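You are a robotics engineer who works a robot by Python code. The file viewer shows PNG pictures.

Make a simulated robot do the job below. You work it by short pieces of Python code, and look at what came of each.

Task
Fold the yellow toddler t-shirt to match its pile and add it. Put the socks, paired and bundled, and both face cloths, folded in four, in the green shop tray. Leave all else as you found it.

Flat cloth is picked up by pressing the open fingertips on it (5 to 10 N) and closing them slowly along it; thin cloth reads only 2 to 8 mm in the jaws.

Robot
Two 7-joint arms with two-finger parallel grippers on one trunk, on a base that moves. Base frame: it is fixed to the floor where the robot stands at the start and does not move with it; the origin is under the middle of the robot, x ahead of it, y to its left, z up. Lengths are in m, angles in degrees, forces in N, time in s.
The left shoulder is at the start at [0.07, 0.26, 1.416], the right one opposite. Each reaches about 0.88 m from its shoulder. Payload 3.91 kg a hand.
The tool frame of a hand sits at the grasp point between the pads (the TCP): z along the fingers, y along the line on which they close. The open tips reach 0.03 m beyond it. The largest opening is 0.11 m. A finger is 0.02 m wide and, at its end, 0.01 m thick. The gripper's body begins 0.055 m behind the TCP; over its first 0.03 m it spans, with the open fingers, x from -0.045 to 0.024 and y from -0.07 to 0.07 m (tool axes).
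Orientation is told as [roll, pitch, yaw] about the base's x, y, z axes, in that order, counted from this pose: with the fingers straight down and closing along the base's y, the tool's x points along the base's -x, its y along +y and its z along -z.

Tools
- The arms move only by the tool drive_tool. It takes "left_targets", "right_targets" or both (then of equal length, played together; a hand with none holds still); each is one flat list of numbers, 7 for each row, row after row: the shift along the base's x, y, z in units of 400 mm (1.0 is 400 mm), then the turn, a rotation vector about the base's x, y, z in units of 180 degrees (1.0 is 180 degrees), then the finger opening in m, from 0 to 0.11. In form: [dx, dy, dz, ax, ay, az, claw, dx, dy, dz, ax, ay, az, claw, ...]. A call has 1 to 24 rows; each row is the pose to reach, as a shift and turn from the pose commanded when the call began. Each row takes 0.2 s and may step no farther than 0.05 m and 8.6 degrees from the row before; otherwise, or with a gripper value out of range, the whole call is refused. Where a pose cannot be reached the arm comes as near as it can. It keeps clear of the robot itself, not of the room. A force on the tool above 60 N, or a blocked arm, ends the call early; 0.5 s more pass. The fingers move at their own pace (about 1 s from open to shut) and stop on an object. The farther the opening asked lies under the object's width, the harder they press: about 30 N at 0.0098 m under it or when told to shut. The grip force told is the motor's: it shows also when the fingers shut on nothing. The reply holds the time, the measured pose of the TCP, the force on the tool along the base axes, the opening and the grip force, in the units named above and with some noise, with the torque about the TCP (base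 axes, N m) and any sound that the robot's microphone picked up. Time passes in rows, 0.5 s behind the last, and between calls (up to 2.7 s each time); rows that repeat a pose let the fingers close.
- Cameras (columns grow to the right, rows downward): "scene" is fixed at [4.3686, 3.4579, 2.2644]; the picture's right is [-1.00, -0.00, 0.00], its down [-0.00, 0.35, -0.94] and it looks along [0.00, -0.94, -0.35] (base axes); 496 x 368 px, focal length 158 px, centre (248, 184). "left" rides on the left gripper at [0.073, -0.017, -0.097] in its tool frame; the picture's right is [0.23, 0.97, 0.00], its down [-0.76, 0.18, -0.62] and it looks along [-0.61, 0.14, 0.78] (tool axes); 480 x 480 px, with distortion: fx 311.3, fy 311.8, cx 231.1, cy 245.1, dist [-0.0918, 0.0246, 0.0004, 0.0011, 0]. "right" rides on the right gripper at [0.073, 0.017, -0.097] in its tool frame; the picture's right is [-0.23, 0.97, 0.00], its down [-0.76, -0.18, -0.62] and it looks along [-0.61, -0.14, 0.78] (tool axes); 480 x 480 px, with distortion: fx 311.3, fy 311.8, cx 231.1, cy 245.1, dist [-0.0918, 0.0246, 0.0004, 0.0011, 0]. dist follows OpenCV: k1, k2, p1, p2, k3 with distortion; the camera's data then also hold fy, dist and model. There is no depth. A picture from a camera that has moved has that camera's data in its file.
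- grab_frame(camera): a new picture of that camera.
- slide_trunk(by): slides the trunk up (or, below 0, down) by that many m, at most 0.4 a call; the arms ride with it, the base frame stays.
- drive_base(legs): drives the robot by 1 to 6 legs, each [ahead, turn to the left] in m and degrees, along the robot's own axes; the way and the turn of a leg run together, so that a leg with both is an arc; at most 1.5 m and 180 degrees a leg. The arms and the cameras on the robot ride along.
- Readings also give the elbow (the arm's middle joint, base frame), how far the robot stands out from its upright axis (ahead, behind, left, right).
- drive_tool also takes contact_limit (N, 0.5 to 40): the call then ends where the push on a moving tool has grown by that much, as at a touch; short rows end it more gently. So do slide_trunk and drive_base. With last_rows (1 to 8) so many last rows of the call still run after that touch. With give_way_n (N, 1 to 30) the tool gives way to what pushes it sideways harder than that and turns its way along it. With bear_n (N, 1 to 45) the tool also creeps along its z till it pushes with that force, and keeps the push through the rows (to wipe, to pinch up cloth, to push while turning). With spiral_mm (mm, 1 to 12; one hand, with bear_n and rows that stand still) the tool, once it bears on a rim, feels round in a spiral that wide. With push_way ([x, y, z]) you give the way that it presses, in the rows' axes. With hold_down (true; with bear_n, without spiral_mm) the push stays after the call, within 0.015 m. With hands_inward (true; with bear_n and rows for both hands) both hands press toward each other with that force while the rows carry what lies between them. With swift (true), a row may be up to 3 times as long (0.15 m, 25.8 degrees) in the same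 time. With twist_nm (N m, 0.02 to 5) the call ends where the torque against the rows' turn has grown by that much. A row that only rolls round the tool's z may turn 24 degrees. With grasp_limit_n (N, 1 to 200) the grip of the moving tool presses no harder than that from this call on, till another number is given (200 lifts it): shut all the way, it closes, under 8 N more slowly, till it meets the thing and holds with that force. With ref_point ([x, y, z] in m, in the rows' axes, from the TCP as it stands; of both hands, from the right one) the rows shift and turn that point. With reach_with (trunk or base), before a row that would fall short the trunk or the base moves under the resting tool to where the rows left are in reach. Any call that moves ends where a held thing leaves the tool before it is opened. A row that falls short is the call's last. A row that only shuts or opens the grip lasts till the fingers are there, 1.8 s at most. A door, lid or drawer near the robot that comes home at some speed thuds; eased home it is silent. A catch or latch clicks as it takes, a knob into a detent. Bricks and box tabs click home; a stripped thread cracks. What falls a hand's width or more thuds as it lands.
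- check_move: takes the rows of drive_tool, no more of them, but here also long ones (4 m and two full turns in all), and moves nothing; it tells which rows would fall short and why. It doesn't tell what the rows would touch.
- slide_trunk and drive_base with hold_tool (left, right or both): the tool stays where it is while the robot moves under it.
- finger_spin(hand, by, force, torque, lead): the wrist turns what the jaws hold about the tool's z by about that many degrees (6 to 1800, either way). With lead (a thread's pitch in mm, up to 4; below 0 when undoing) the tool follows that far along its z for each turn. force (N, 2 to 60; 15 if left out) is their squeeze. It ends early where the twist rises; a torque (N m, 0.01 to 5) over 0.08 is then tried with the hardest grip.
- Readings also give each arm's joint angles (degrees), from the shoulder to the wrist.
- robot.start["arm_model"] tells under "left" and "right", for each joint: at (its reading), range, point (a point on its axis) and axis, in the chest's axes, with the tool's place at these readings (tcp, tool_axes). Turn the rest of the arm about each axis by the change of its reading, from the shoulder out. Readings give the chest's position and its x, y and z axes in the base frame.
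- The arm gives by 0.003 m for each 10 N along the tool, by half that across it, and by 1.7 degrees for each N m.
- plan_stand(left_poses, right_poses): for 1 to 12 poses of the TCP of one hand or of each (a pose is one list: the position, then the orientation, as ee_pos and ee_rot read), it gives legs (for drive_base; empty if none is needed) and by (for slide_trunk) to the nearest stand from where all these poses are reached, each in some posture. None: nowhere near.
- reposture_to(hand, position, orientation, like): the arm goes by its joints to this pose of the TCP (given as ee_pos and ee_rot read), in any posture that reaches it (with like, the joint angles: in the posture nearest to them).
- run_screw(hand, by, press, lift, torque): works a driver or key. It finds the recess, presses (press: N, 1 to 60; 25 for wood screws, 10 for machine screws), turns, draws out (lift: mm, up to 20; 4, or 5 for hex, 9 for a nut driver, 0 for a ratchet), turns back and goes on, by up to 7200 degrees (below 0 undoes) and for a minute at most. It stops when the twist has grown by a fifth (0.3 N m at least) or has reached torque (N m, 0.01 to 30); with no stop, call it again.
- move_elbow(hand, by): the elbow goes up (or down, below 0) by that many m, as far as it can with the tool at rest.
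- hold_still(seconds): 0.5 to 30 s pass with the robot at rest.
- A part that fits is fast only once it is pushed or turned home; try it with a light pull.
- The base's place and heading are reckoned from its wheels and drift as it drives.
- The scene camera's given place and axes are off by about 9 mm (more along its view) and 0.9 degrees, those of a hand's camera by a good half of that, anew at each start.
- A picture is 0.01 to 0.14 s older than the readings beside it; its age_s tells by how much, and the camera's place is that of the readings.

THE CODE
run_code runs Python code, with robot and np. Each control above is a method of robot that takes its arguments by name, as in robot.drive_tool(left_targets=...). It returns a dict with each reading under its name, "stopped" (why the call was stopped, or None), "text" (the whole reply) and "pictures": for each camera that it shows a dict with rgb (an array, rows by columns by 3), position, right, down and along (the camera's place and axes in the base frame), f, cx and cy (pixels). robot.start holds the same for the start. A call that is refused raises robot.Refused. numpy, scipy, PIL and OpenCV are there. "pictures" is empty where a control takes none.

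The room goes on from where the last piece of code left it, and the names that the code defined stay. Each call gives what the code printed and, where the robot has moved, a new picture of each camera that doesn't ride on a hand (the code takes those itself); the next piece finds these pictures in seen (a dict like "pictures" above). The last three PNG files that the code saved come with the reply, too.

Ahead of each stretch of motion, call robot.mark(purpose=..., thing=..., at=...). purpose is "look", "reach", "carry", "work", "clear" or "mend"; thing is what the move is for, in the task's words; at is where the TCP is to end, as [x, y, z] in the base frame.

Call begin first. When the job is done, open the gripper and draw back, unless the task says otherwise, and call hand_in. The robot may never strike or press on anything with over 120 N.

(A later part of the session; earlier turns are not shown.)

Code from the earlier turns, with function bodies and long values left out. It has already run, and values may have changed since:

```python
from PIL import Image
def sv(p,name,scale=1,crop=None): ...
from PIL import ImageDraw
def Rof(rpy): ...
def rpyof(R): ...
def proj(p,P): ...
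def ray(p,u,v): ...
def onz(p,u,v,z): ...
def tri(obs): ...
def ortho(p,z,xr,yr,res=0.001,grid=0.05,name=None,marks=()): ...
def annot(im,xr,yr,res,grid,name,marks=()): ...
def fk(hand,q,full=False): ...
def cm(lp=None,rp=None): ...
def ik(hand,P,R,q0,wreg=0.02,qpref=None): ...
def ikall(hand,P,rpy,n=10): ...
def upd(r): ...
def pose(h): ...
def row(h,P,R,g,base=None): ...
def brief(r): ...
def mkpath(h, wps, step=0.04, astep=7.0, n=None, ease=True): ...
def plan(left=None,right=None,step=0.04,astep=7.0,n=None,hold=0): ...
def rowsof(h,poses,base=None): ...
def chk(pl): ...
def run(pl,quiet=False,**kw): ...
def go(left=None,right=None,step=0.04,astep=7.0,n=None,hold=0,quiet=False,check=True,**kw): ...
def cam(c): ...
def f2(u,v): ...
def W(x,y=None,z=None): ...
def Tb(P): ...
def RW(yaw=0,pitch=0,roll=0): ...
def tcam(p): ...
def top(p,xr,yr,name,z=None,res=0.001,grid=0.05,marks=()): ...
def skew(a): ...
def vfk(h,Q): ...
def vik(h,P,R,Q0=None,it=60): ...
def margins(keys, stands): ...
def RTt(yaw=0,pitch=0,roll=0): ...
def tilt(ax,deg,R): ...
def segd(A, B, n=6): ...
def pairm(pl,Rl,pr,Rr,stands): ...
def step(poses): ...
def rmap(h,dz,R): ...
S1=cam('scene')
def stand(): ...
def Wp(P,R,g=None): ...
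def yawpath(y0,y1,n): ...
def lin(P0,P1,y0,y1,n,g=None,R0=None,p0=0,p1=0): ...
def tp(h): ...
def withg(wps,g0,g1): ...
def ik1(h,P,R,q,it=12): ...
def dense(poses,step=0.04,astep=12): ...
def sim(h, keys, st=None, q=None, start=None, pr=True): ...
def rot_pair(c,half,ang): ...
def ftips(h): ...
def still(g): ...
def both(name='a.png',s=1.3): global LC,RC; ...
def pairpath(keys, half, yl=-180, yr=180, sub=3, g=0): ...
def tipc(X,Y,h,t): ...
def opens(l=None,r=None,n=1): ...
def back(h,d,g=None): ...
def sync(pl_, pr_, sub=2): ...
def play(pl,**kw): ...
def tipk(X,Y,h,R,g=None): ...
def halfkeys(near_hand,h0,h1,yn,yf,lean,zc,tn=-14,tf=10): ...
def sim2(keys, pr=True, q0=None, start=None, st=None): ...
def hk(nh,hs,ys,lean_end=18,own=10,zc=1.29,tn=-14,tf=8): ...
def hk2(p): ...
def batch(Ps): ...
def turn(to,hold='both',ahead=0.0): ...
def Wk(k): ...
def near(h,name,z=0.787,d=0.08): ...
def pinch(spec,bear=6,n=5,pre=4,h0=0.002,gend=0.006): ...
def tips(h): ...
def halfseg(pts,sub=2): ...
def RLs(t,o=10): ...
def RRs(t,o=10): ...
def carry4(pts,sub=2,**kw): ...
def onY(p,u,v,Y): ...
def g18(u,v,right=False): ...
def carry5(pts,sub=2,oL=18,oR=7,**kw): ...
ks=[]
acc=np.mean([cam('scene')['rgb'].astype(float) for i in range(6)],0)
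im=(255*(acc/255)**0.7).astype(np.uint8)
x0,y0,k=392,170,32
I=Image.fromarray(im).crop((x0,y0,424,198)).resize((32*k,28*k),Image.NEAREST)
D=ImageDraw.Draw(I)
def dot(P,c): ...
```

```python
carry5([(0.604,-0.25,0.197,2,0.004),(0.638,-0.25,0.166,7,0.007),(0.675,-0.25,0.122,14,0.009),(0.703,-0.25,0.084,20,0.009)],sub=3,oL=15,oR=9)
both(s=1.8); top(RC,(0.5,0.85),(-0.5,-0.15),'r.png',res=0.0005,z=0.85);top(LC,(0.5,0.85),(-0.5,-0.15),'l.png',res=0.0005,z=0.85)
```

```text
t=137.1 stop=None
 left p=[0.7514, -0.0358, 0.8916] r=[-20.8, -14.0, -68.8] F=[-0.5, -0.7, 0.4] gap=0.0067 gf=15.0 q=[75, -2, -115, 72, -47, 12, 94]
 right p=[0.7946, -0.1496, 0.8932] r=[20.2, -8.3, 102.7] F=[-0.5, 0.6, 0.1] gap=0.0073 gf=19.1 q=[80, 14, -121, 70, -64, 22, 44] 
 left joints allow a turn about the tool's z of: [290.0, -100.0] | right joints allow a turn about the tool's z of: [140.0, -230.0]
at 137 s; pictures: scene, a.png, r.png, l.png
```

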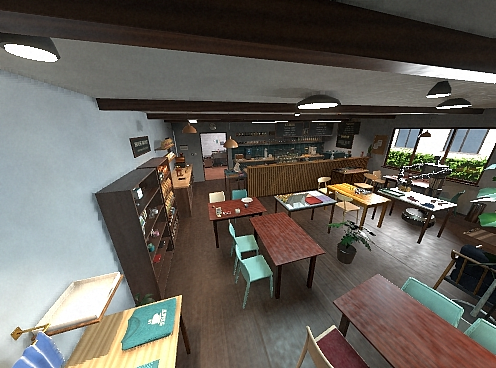

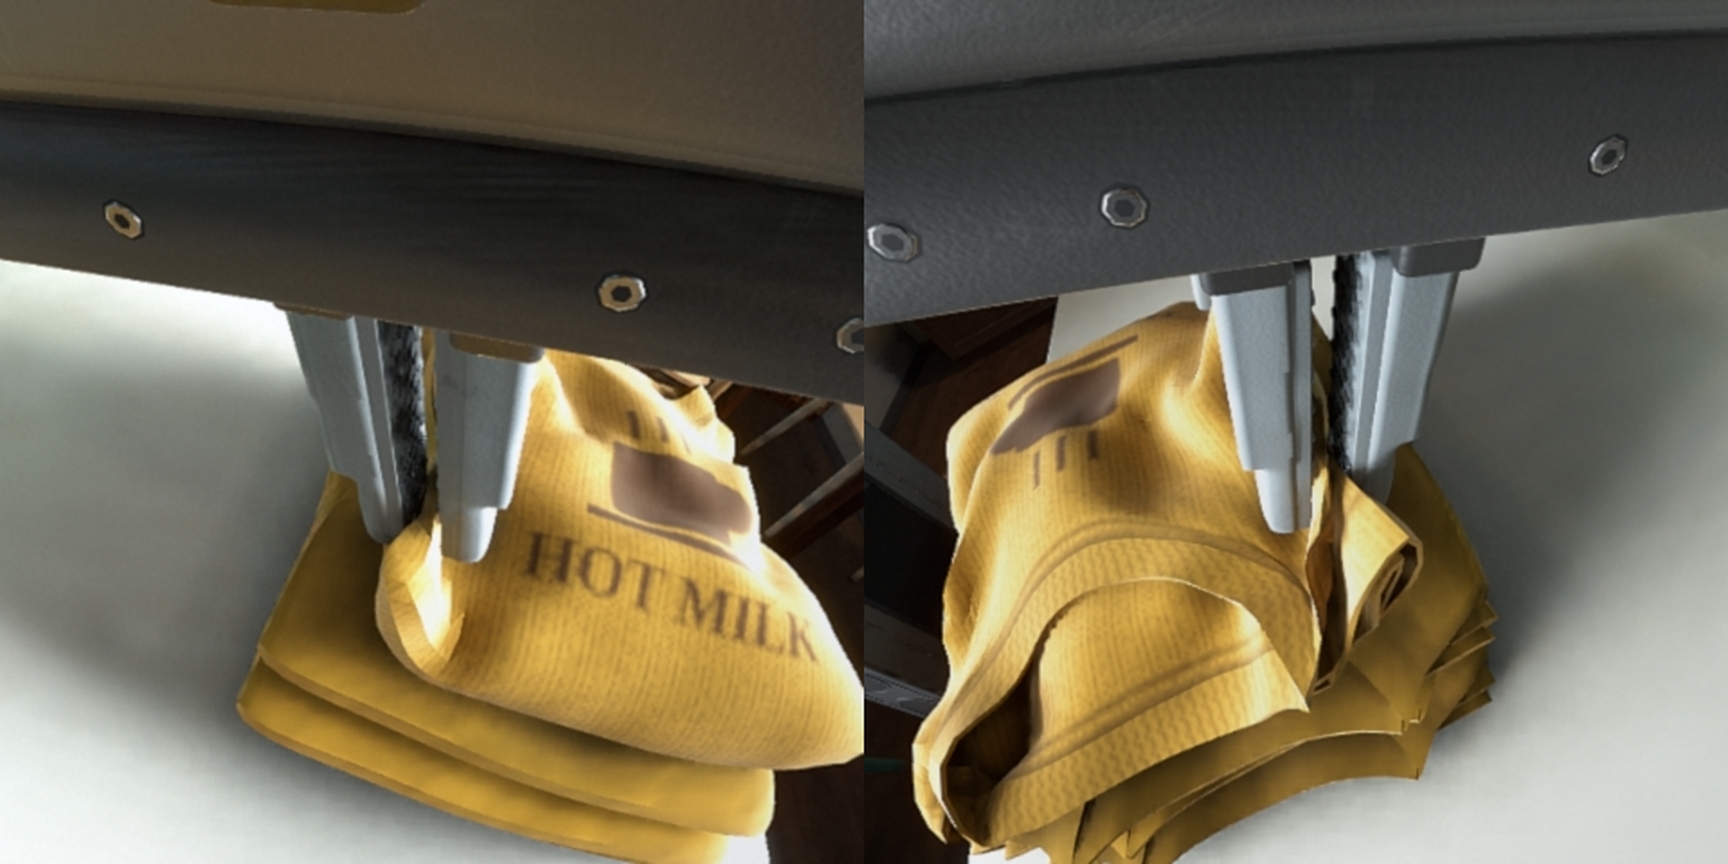

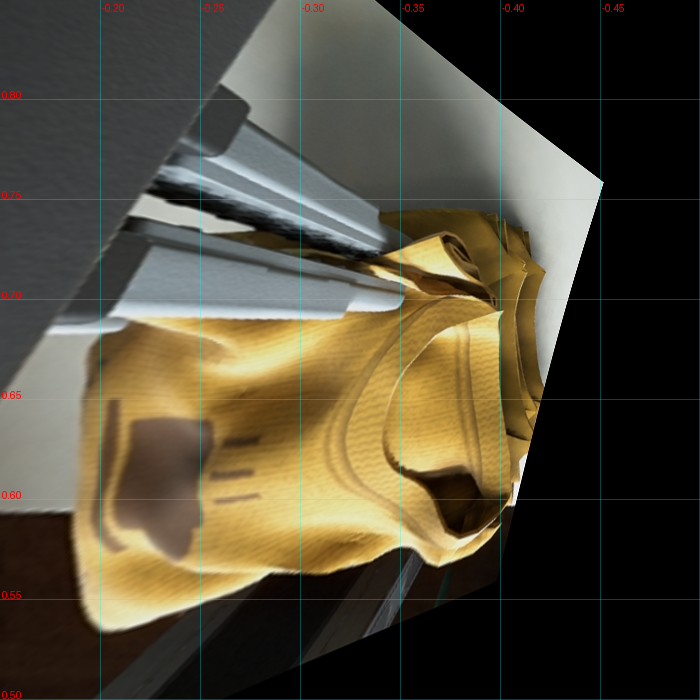

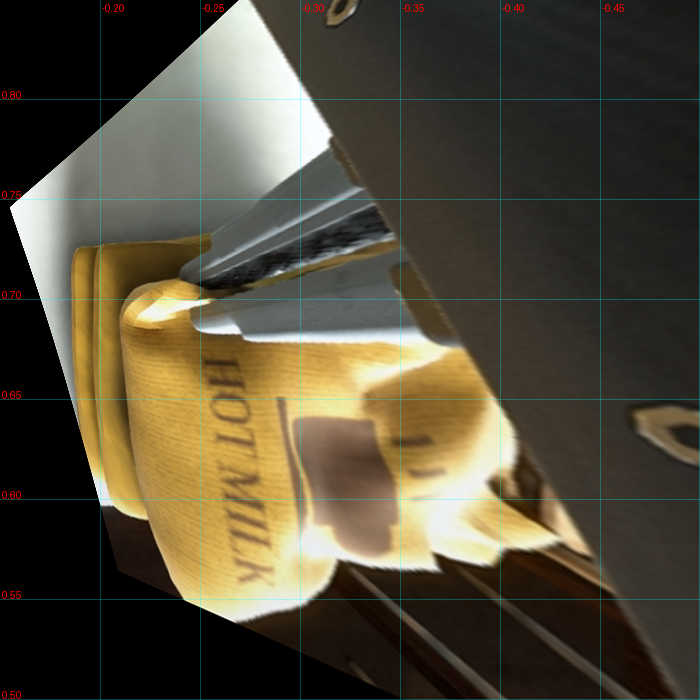

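```python
carry5([(0.707,-0.25,0.076,24,0.009)],sub=2,oL=15,oR=9,quiet=True)
robot.mark(purpose='clear',thing='yellow toddler t-shirt on its pile',at=[float(v) for v in W(0.72,-0.15,1.05)])
opens(0.026,0.026)
pL,RL=tp('left');pR,RR=tp('right')
wl=[Wp(pL-RL[:,2]*0.045+[0.008,0,0],RL,0.03),Wp([0.73,-0.19,1.0],RLs(8,6),0.07),Wp([0.70,-0.13,1.06],RTt(-90),0.10)]
wr=[Wp(pR-RR[:,2]*0.045+[0.008,0,0],RR,0.03),Wp([0.73,-0.40,0.99],RRs(8,5),0.07),Wp([0.70,-0.42,1.04],RTt(90),0.10)]
r=go(wl,wr,step=0.035)
both(s=1.8); top(RC,(0.5,0.85),(-0.5,-0.15),'r.png',res=0.0005,z=0.86);top(LC,(0.5,0.85),(-0.5,-0.15),'l.png',res=0.0005,z=0.86)
```

```text
t=146.8 stop=None
 left p=[0.7082, 0.0675, 1.061] r=[-0.2, -0.1, -73.9] F=[0.1, 0.1, -0.2] gap=0.0997 gf=0.0 q=[101, 4, -110, 115, -68, 2, 125]
 right p=[0.7891, -0.211, 1.0396] r=[0.2, -0.1, 106.0] F=[0.0, -0.1, 0.3] gap=0.0997 gf=0.3 q=[99, 33, -115, 111, -68, 0, 61] 
 left joints allow a turn about the tool's z of: [300.0, -50.0] | right joints allow a turn about the tool's z of: [110.0, -240.0]
at 147 s; pictures: scene, a.png, r.png, l.png
```

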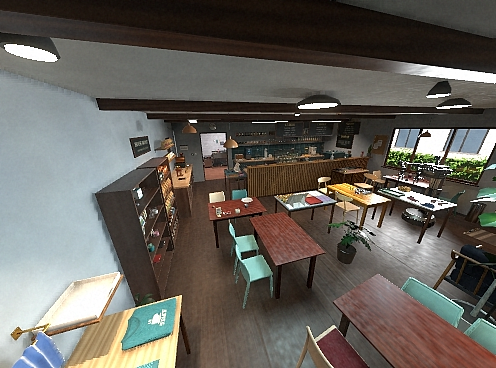

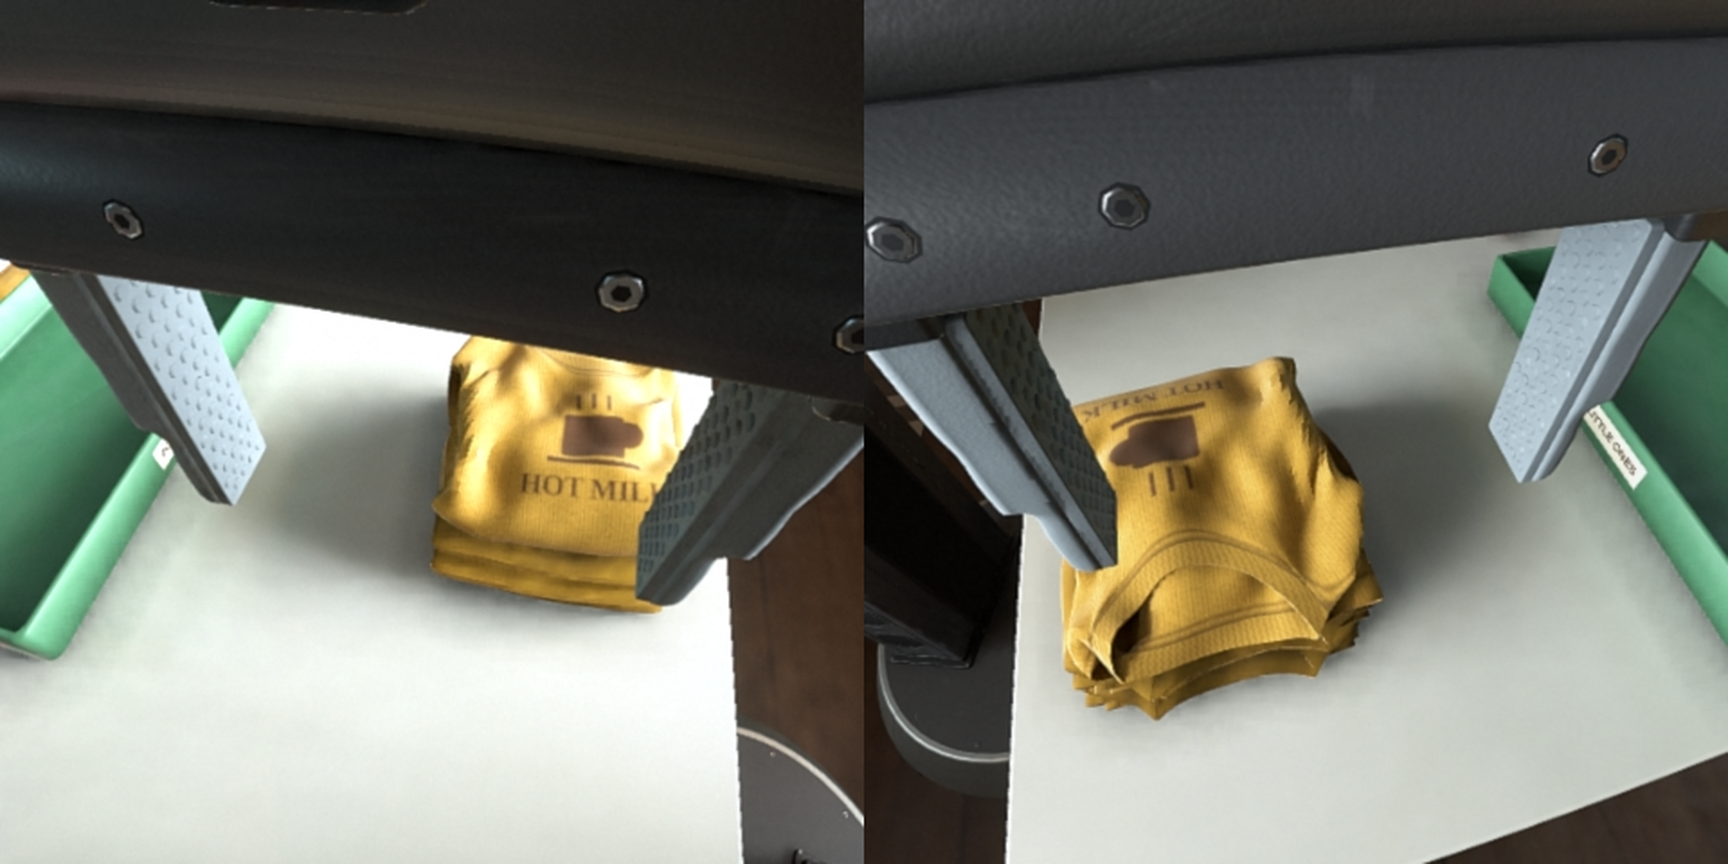

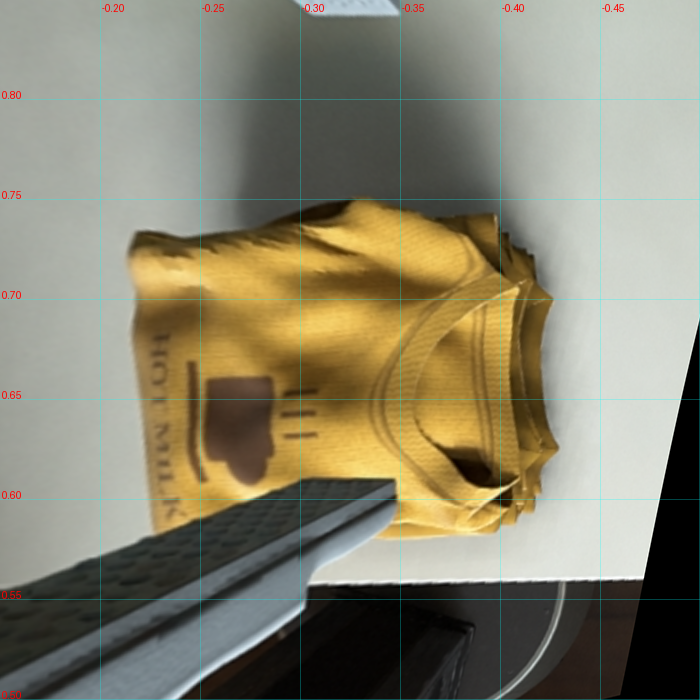

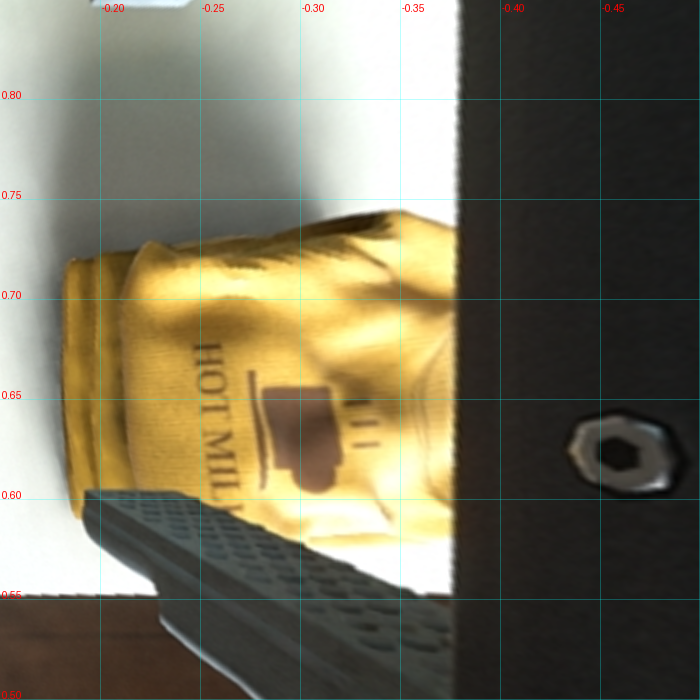

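```python
q=tcam(RC); st=stand(); print(st)
rim=[(878,650),(890,700),(930,738),(1005,756)]
for z in(0.2,0.25,0.3,0.35,0.4):
    print(z,[round(float(np.linalg.norm(onz(q,*g18(u,v,True),z)[:2]-st[:2])),3) for u,v in rim])
im=(255*(RC['rgb']/255)**0.45).astype(np.uint8); p2=dict(RC); p2['rgb']=im
top(p2,(0.0,0.7),(-0.45,0.3),'a.png',z=0.3,res=0.001,marks=[st[:2]])
sv(np.rot90(im,2),'b.png',4,(0,180,120,460))
```

```text
[  0.3    -0.061 -15.1     1.354]
0.2 [0.276, 0.258, 0.237, 0.226]
0.25 [0.243, 0.237, 0.229, 0.234]
0.3 [0.213, 0.219, 0.226, 0.244]
0.35 [0.188, 0.207, 0.227, 0.256]
0.4 [0.169, 0.202, 0.233, 0.271]
at 147 s; pictures: a.png, b.png
```

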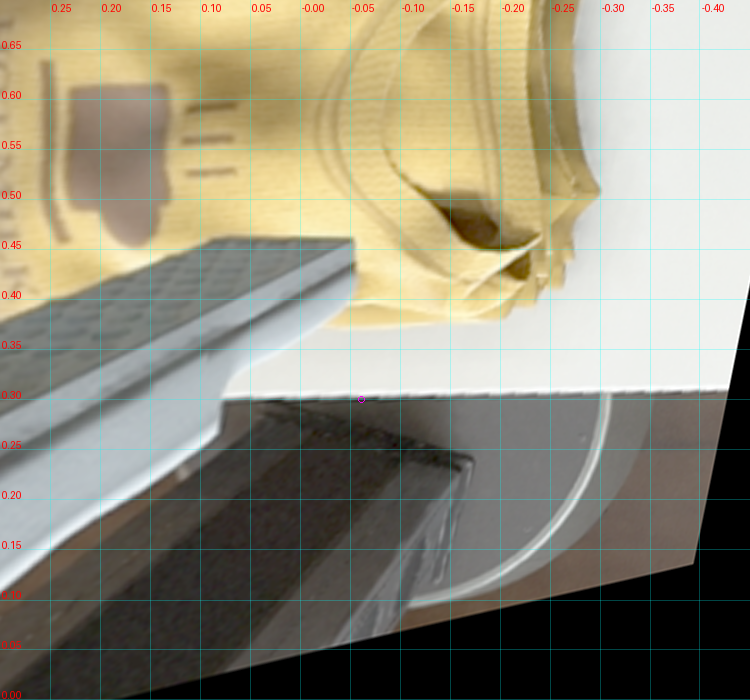

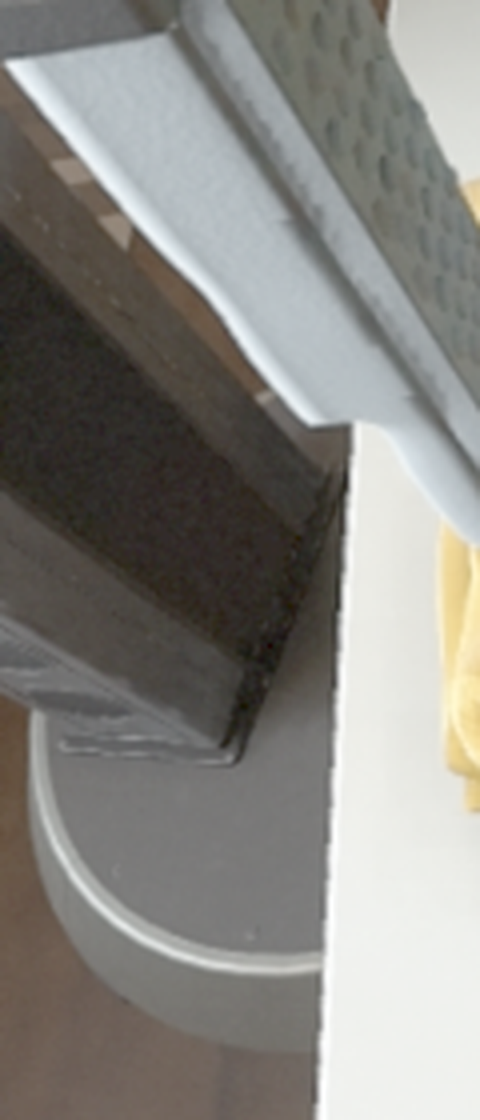

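```python
robot.mark(purpose='reach',thing='socks',at=[float(v) for v in W(0.6,0.445,0.812)])
r=upd(robot.drive_base(legs=[[0,48],[0.14,12]])); brief(r); print(stand(),tp('left')[0],tp('right')[0])
both(s=1.8); top(RC,(0.5,1.25),(-0.1,0.6),'r.png',res=0.0008,z=0.787);top(LC,(0.5,1.0),(0.1,0.6),'l.png',res=0.0006,z=0.787)
```

```text
t=150.9 stop=None
 left p=[0.5474, 0.508, 1.0613] r=[0.2, -0.1, -13.9] F=[-0.4, -0.2, 0.0] gap=0.0997 gf=0.1 q=[101, 4, -110, 115, -68, 2, 125]
 right p=[0.8293, 0.439, 1.0401] r=[0.2, -0.1, 166.0] F=[-0.3, -0.6, 0.5] gap=0.0997 gf=0.0 q=[99, 33, -115, 111, -68, 0, 61] 
 
[4.020e-01 2.500e-02 4.500e+01 1.354e+00] [0.66621843 0.33743705 1.0613    ] [0.91817912 0.19340783 1.0401    ]
at 151 s; pictures: scene, a.png, r.png, l.png
```

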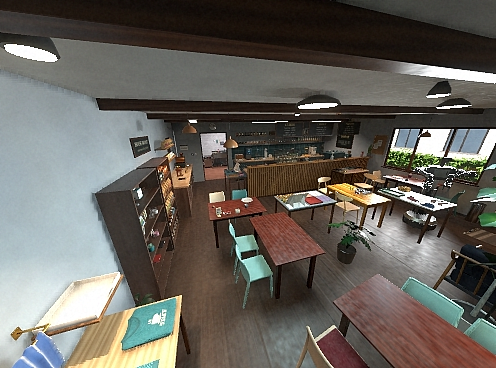

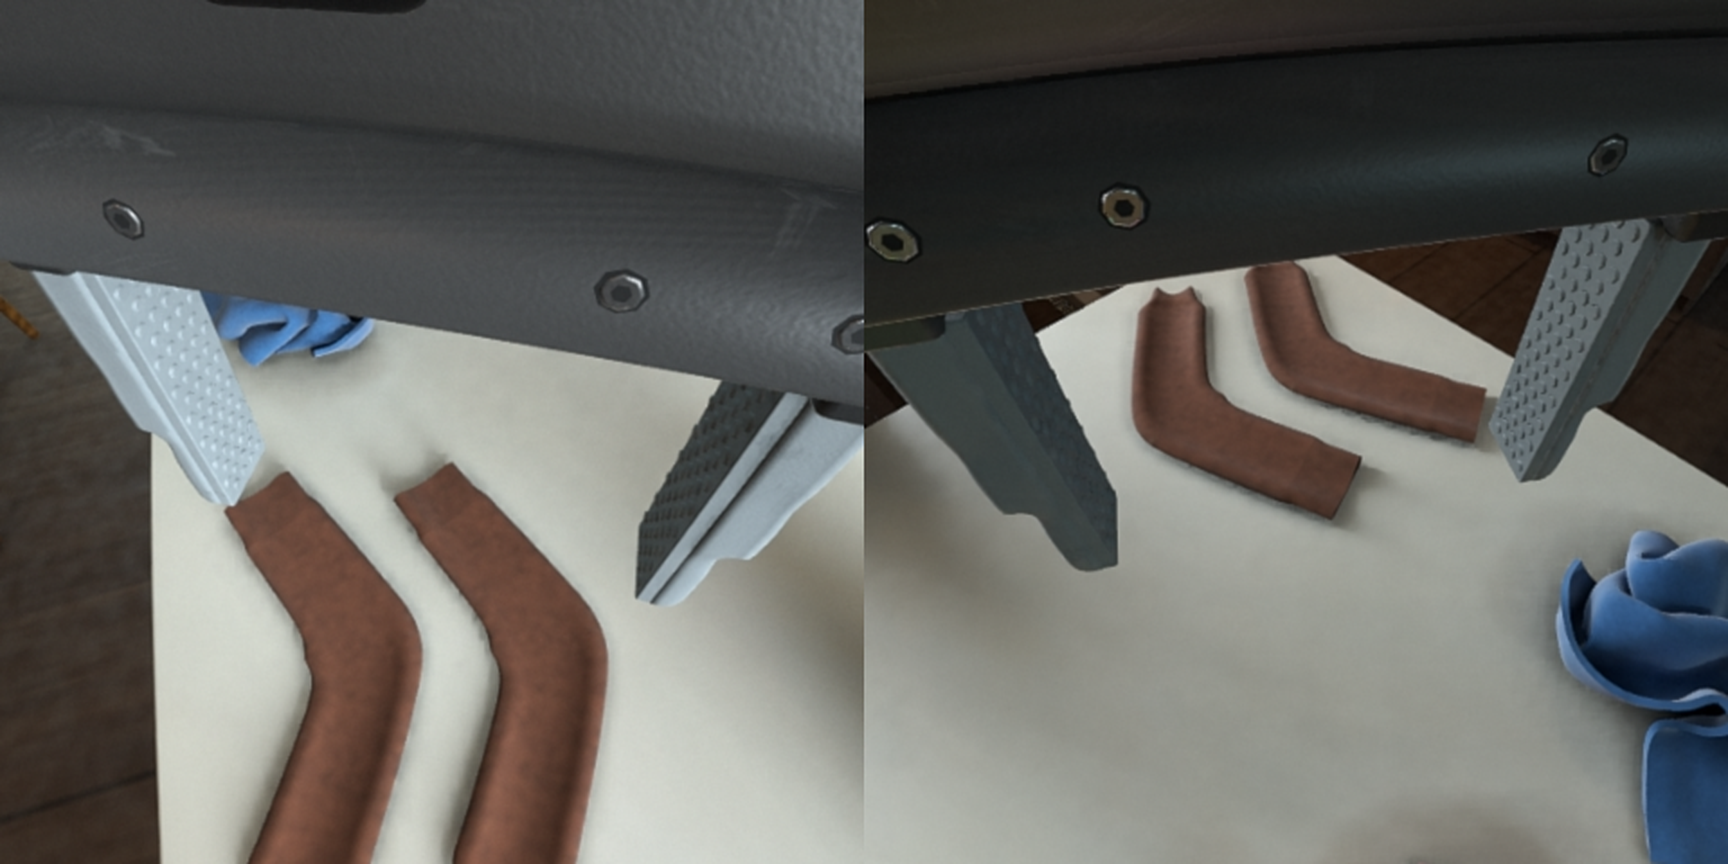

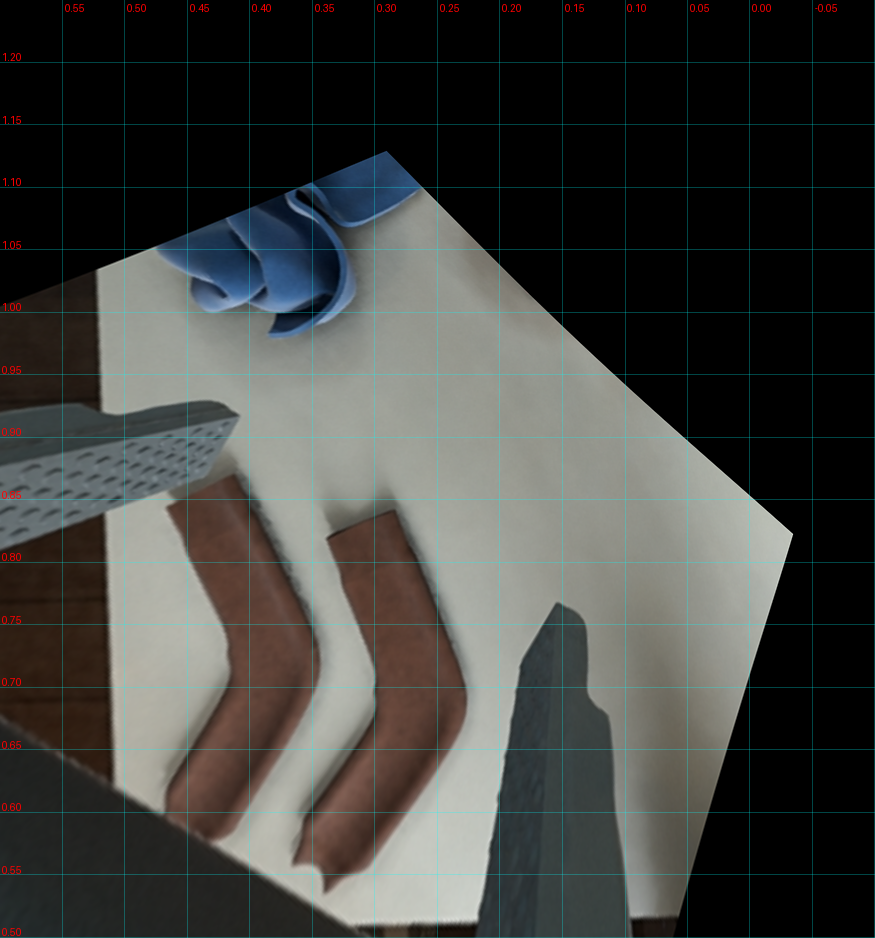

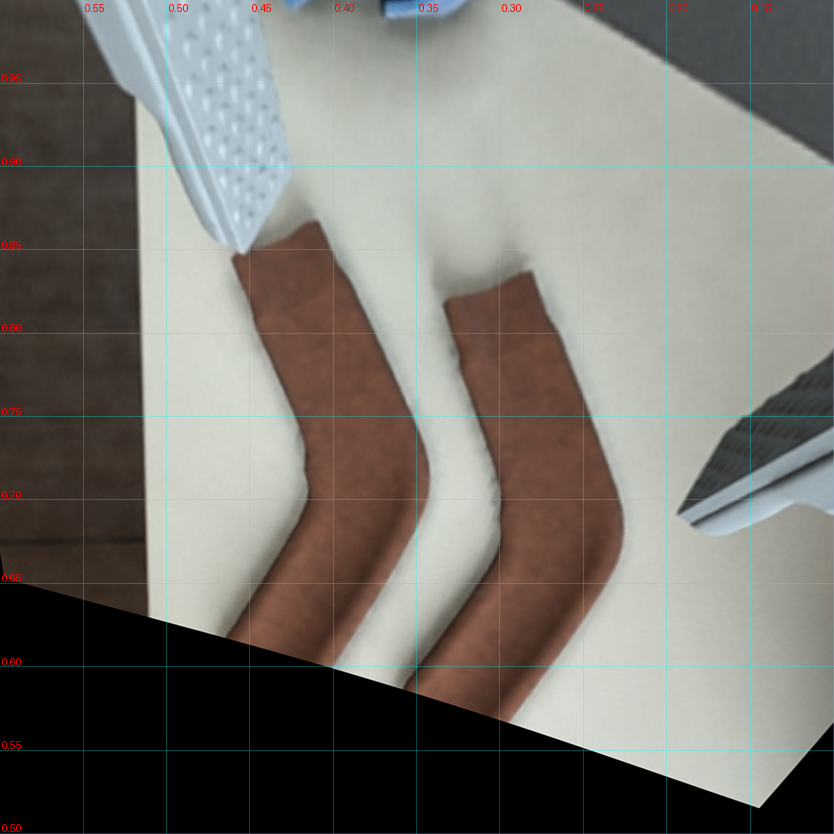

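```python
RS_L=RTt(-121); RS_R=RTt(108)
ks=[(tipk(0.557,0.343,0.04,RS_L)[0],RS_L,tipk(0.82,0.305,0.04,RS_R)[0],RS_R,None),(tipk(0.557,0.343,0.0,RS_L)[0],RS_L,tipk(0.82,0.305,0.0,RS_R)[0],RS_R,None),
(tipk(0.58,0.37,0.11,RS_L)[0],RS_L,tipk(0.83,0.35,0.11,RS_R)[0],RS_R,None),(tipk(0.60,0.447,0.01,RS_L)[0],RS_L,tipk(0.835,0.427,0.01,RS_R)[0],RS_R,None)]
sim2(ks)
r=go([Wp([0.60,0.34,0.96],RTt(-80),0.065),Wk(tipk(0.557,0.343,0.07,RS_L,0.04)),Wk(tipk(0.557,0.343,0.035,RS_L,0.04))],[Wp([0.86,0.26,0.94],RTt(125),0.06),Wk(tipk(0.82,0.305,0.07,RS_R,0.033)),Wk(tipk(0.82,0.305,0.035,RS_R,0.033))],astep=7.8)
both(s=1.8); near('left','l.png');near('right','r.png')
```

```text
21/3 19/5 0.27 | 23/3 26/5 0.27 | 20/5 20/5 0.25 | 23/5 -9/3 0.23
t=154.2 stop=None
 left p=[0.4405, 0.4848, 0.8453] r=[-0.2, -0.3, -105.0] F=[0.2, 0.0, 0.2] gap=0.0398 gf=0.0 q=[73, 11, -126, 111, -58, -28, 21]
 right p=[0.7038, 0.5203, 0.8451] r=[0.1, 0.1, 123.9] F=[-0.6, 0.0, 0.2] gap=0.0327 gf=0.1 q=[73, 8, -115, 77, -60, -10, 97] 
 left joints allow a turn about the tool's z of: [200.0, -150.0] | right joints allow a turn about the tool's z of: [90.0, -280.0]
at 154 s; pictures: scene, a.png, l.png, r.png
```

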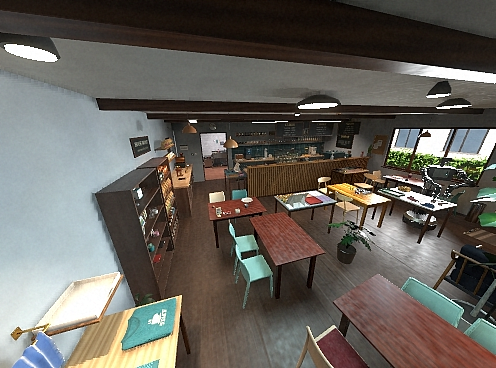

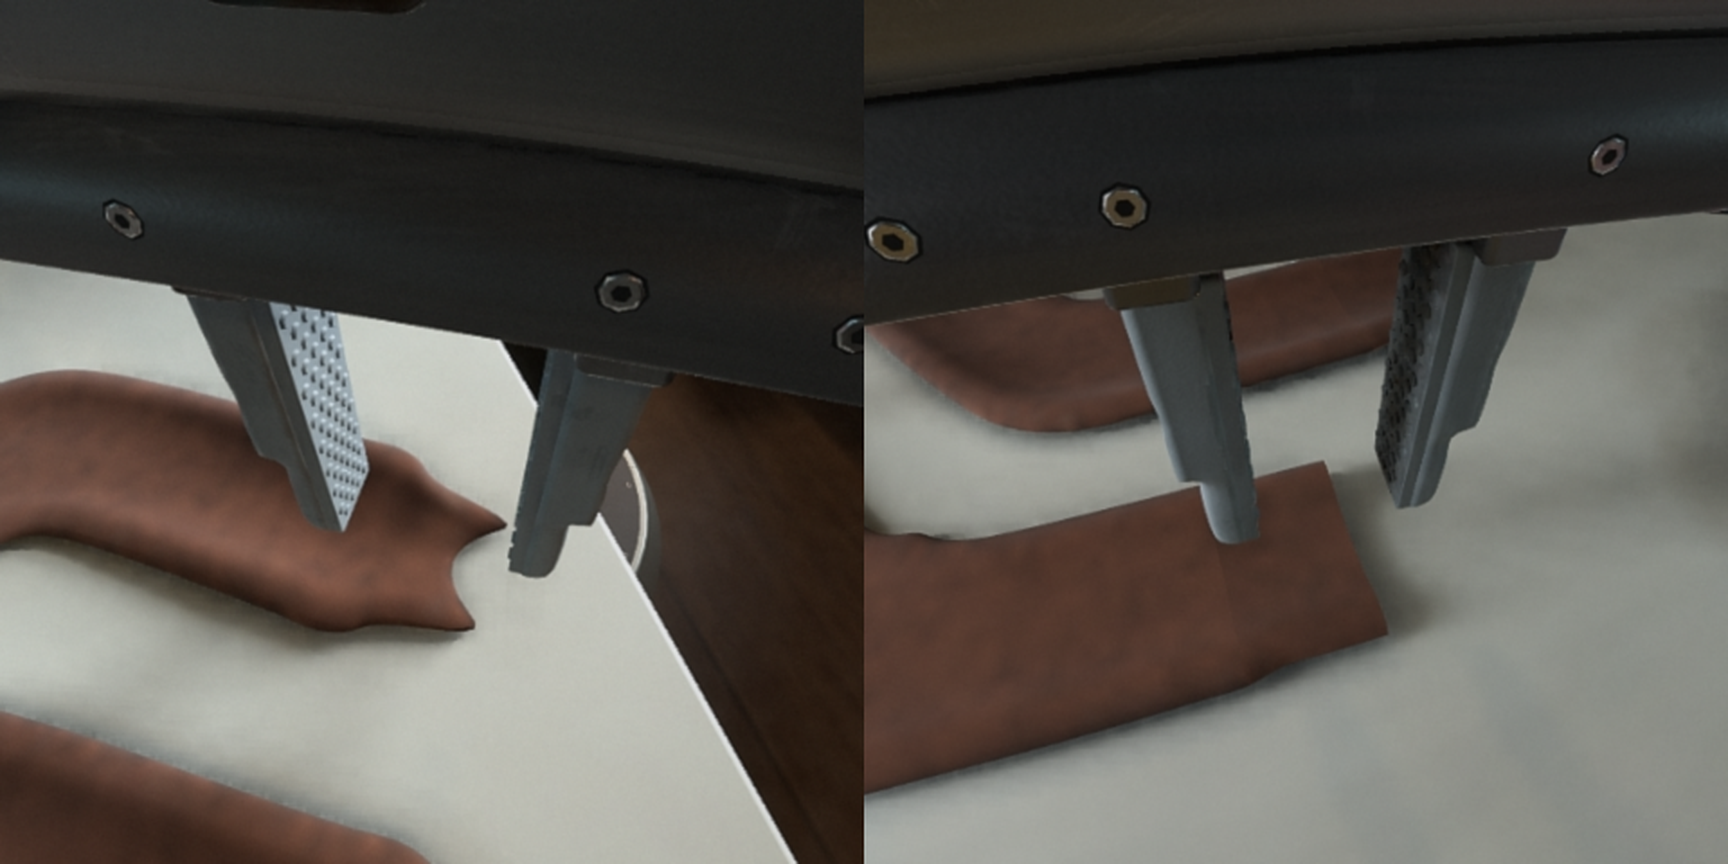

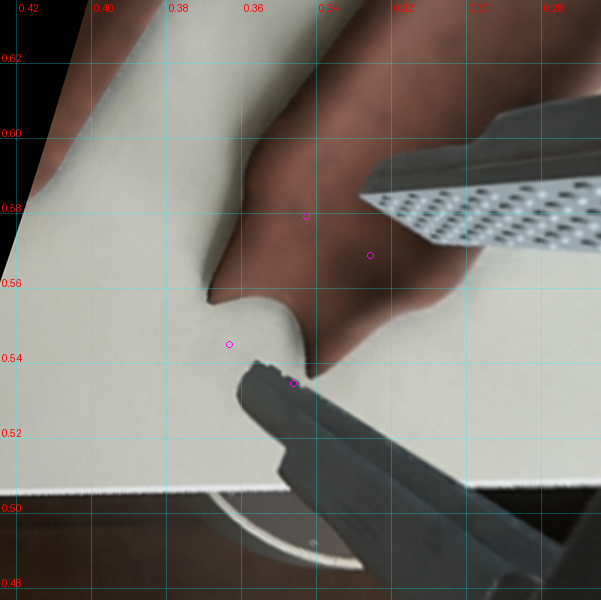

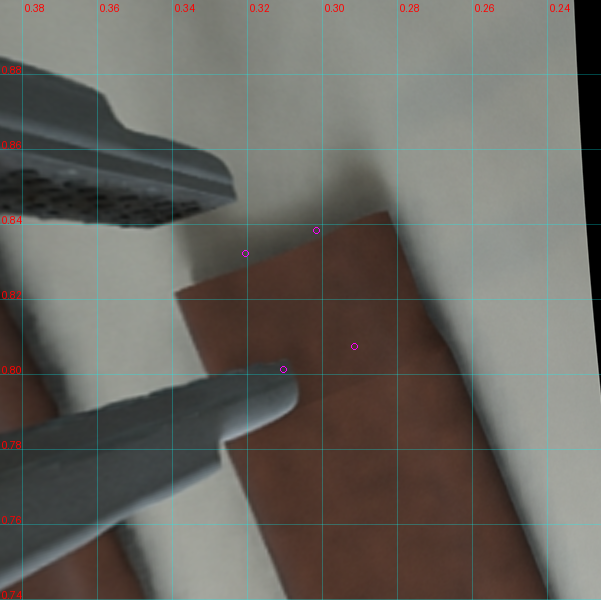

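```python
pinch({'left':([0.559,0.3415],RS_L,[0.857,-0.515]),'right':([0.8235,0.3055],RS_R,[-0.951,-0.309])},bear=6,h0=0.002,pre=3,n=5,gend=0.007)
both(s=1.8); print(tips('left'),tips('right'))
```

```text
t=158.3 stop=None
 left p=[0.4601, 0.4785, 0.8122] r=[0.0, 0.2, -105.1] F=[-1.3, 0.5, 6.0] gap=0.0026 gf=22.5 q=[69, 8, -126, 103, -56, -29, 17]
 right p=[0.6969, 0.5131, 0.812] r=[-0.1, -0.1, 123.8] F=[1.1, 0.7, 5.3] gap=0.003 gf=19.8 q=[69, 6, -116, 73, -57, -12, 95] 
 left joints allow a turn about the tool's z of: [190.0, -170.0] | right joints allow a turn about the tool's z of: [100.0, -280.0]
[0.5742 0.3332 0.0012] [0.8114 0.3012 0.001 ]
at 158 s; pictures: scene, a.png
```

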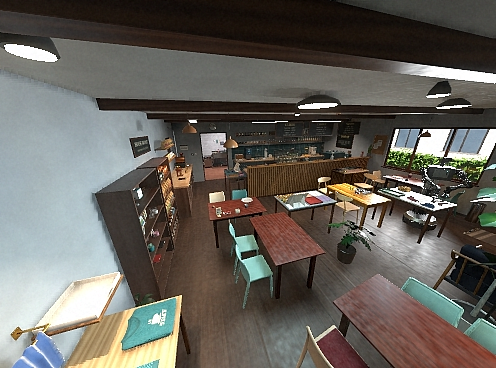

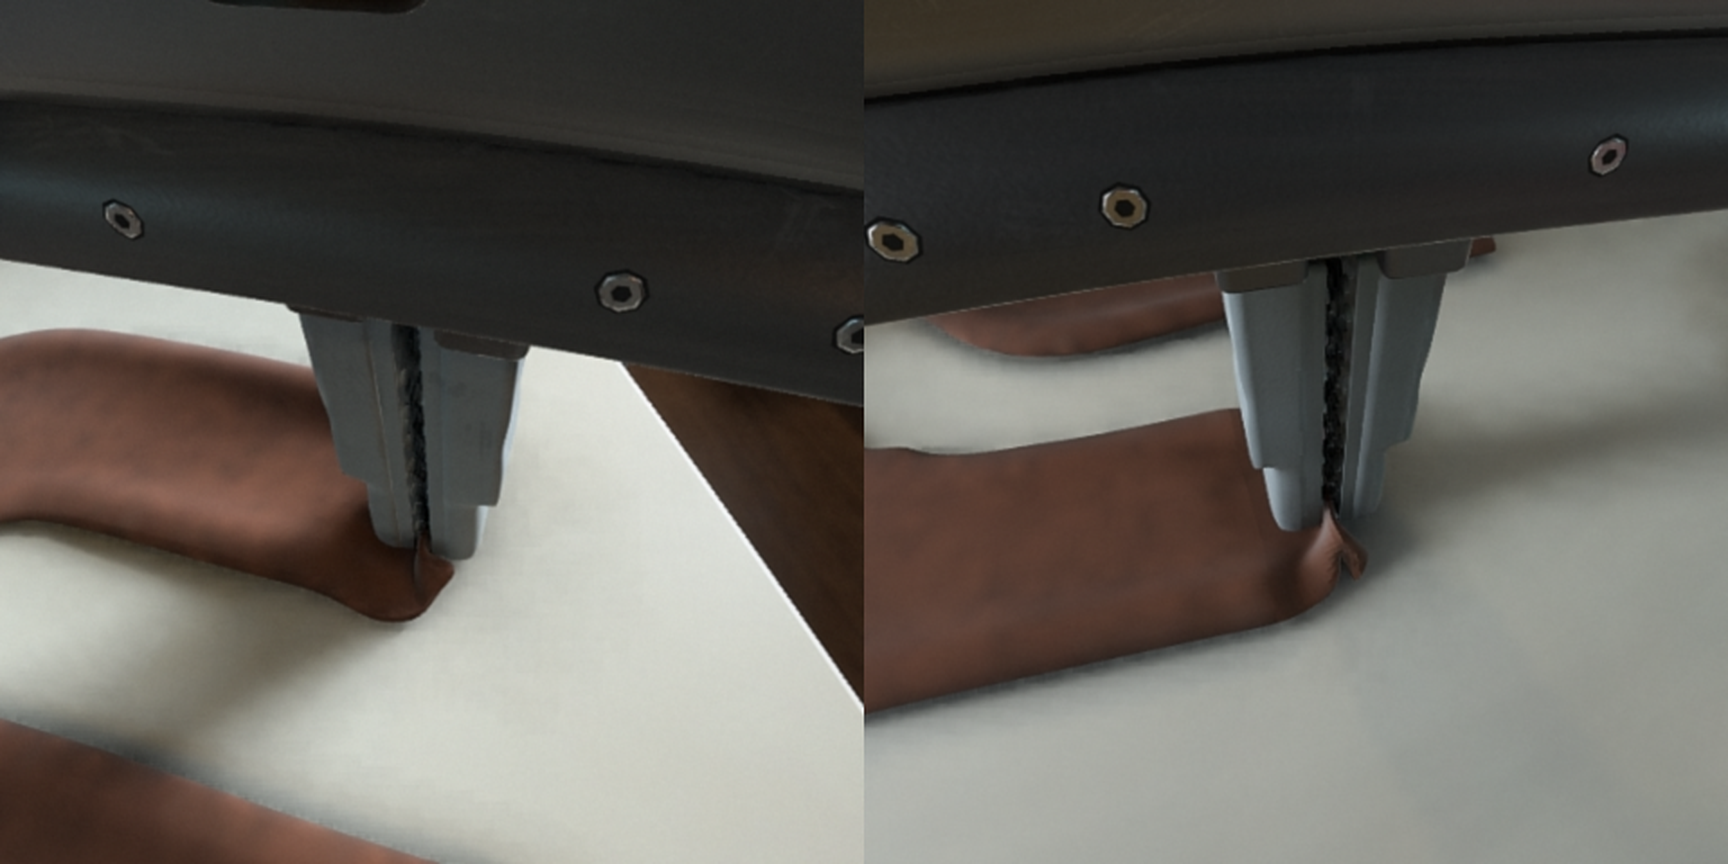

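```python
robot.mark(purpose='carry',thing='sock onto its mate',at=[float(v) for v in W(0.60,0.442,0.825)])
RS_L2=RTt(-117); RS_R2=RTt(112)
def sockk(s,h): return tipk(0.574+0.026*s,0.333+0.109*s,h,RTt(-121+4*s)),tipk(0.8114+0.0255*s,0.301+0.126*s,h,RTt(108+4*s))
ks=[sockk(*a) for a in[(0.0,0.04),(0.08,0.09),(0.3,0.125),(0.6,0.125)]]
play(sync([k[0] for k in ks],[k[1] for k in ks],2))
both(s=1.8)
k=sockk(1,0.012); print(chk(sync([k[0]],[k[1]],4)))
```

```text
t=160.4 stop=None
 left p=[0.456, 0.5459, 0.9341] r=[0.3, 0.1, -102.5] F=[0.4, 0.0, -0.5] gap=0.0026 gf=22.6 q=[85, 17, -119, 116, -64, -18, 23]
 right p=[0.6902, 0.5905, 0.9335] r=[0.1, 0.0, 126.5] F=[-0.2, -0.8, 0.2] gap=0.003 gf=19.0 q=[82, 1, -111, 69, -68, 0, 94] 
 left joints allow a turn about the tool's z of: [200.0, -150.0] | right joints allow a turn about the tool's z of: [90.0, -280.0]
every row is in reach
at 161 s; pictures: scene, a.png
```

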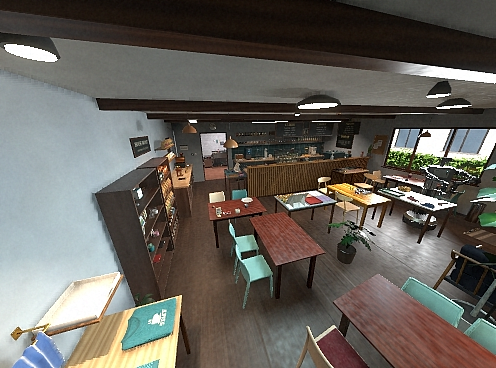

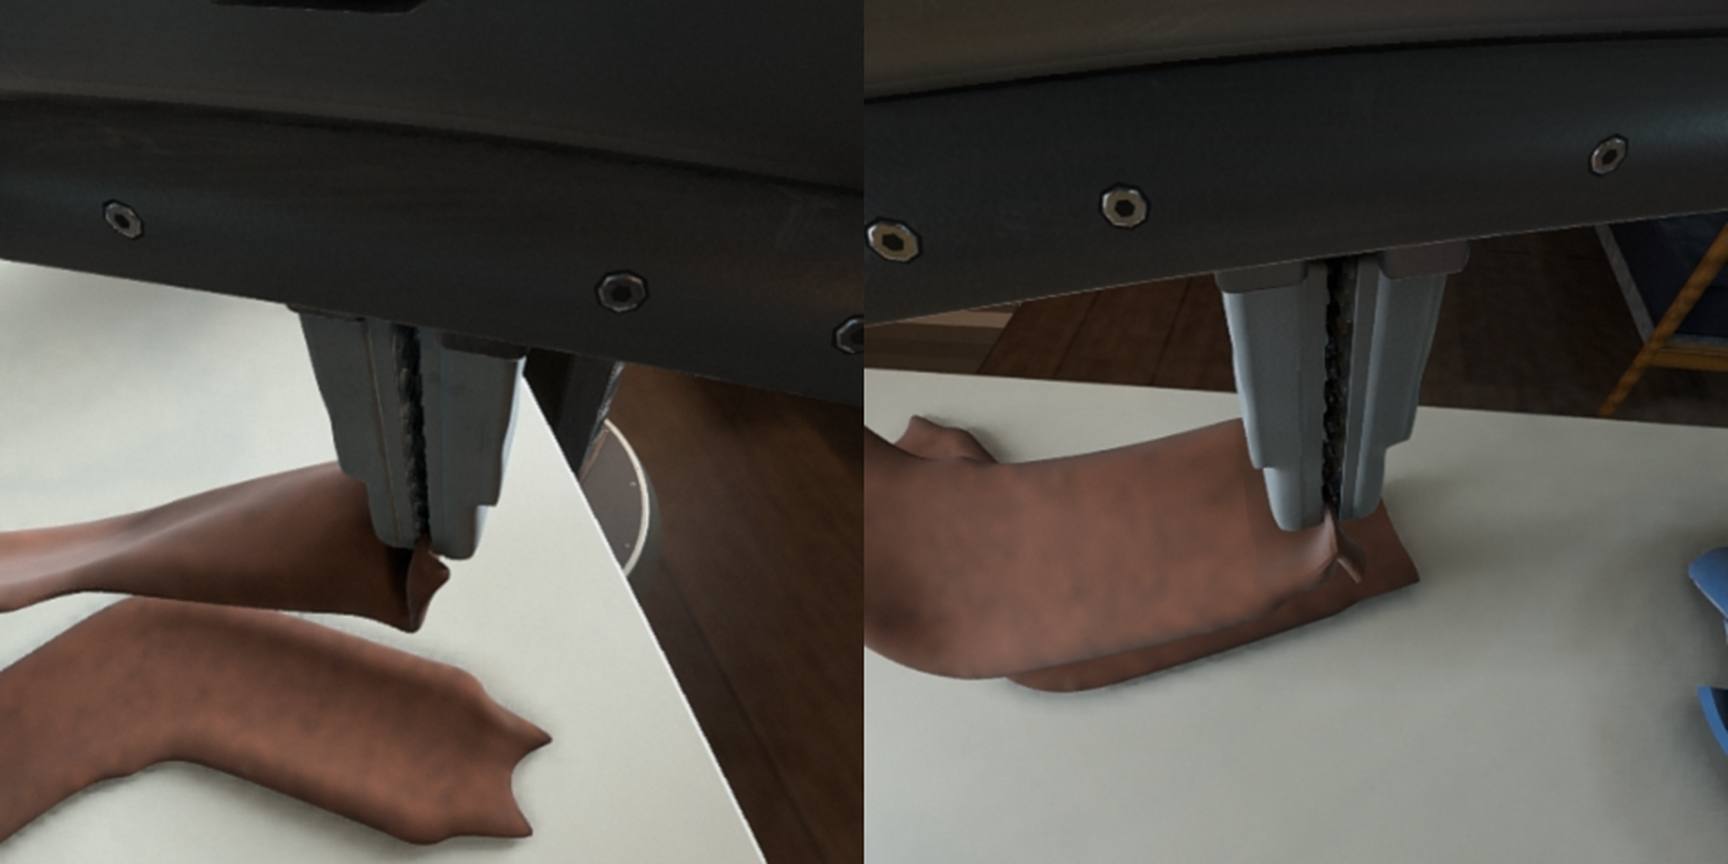

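```python
print([np.round(onz(tcam(LC),*g18(*uv),0.786),3) for uv in[(551,740),(531,833)]],np.round(onz(tcam(RC),*g18(1418,580,True),0.787),3))
ks=[sockk(*a) for a in[(0.76,0.09),(0.9,0.05),(1.0,0.013)]]
play(sync([k[0] for k in ks],[k[1] for k in ks],3))
both(s=1.8); top(LC,(0.52,0.85),(0.25,0.52),'l.png',res=0.0005,z=0.792);top(RC,(0.6,0.92),(0.28,0.52),'r.png',res=0.0005,z=0.792)
```

```text
[array([0.561, 0.447, 0.786]), array([0.579, 0.475, 0.786])] [0.872 0.41  0.787]
t=163.6 stop=None
 left p=[0.4556, 0.5893, 0.8237] r=[0.0, 0.0, -101.3] F=[-0.1, 0.3, 0.3] gap=0.0026 gf=22.5 q=[74, 17, -124, 94, -52, -18, 3]
 right p=[0.6866, 0.6405, 0.8237] r=[-0.2, 0.0, 127.9] F=[-0.4, 0.0, 0.3] gap=0.003 gf=19.5 q=[66, -22, -143, 16, -51, 31, 83] 
 left joints allow a turn about the tool's z of: [180.0, -180.0] | right joints allow a turn about the tool's z of: [10.0, -260.0]
at 164 s; pictures: scene, a.png, l.png, r.png
```

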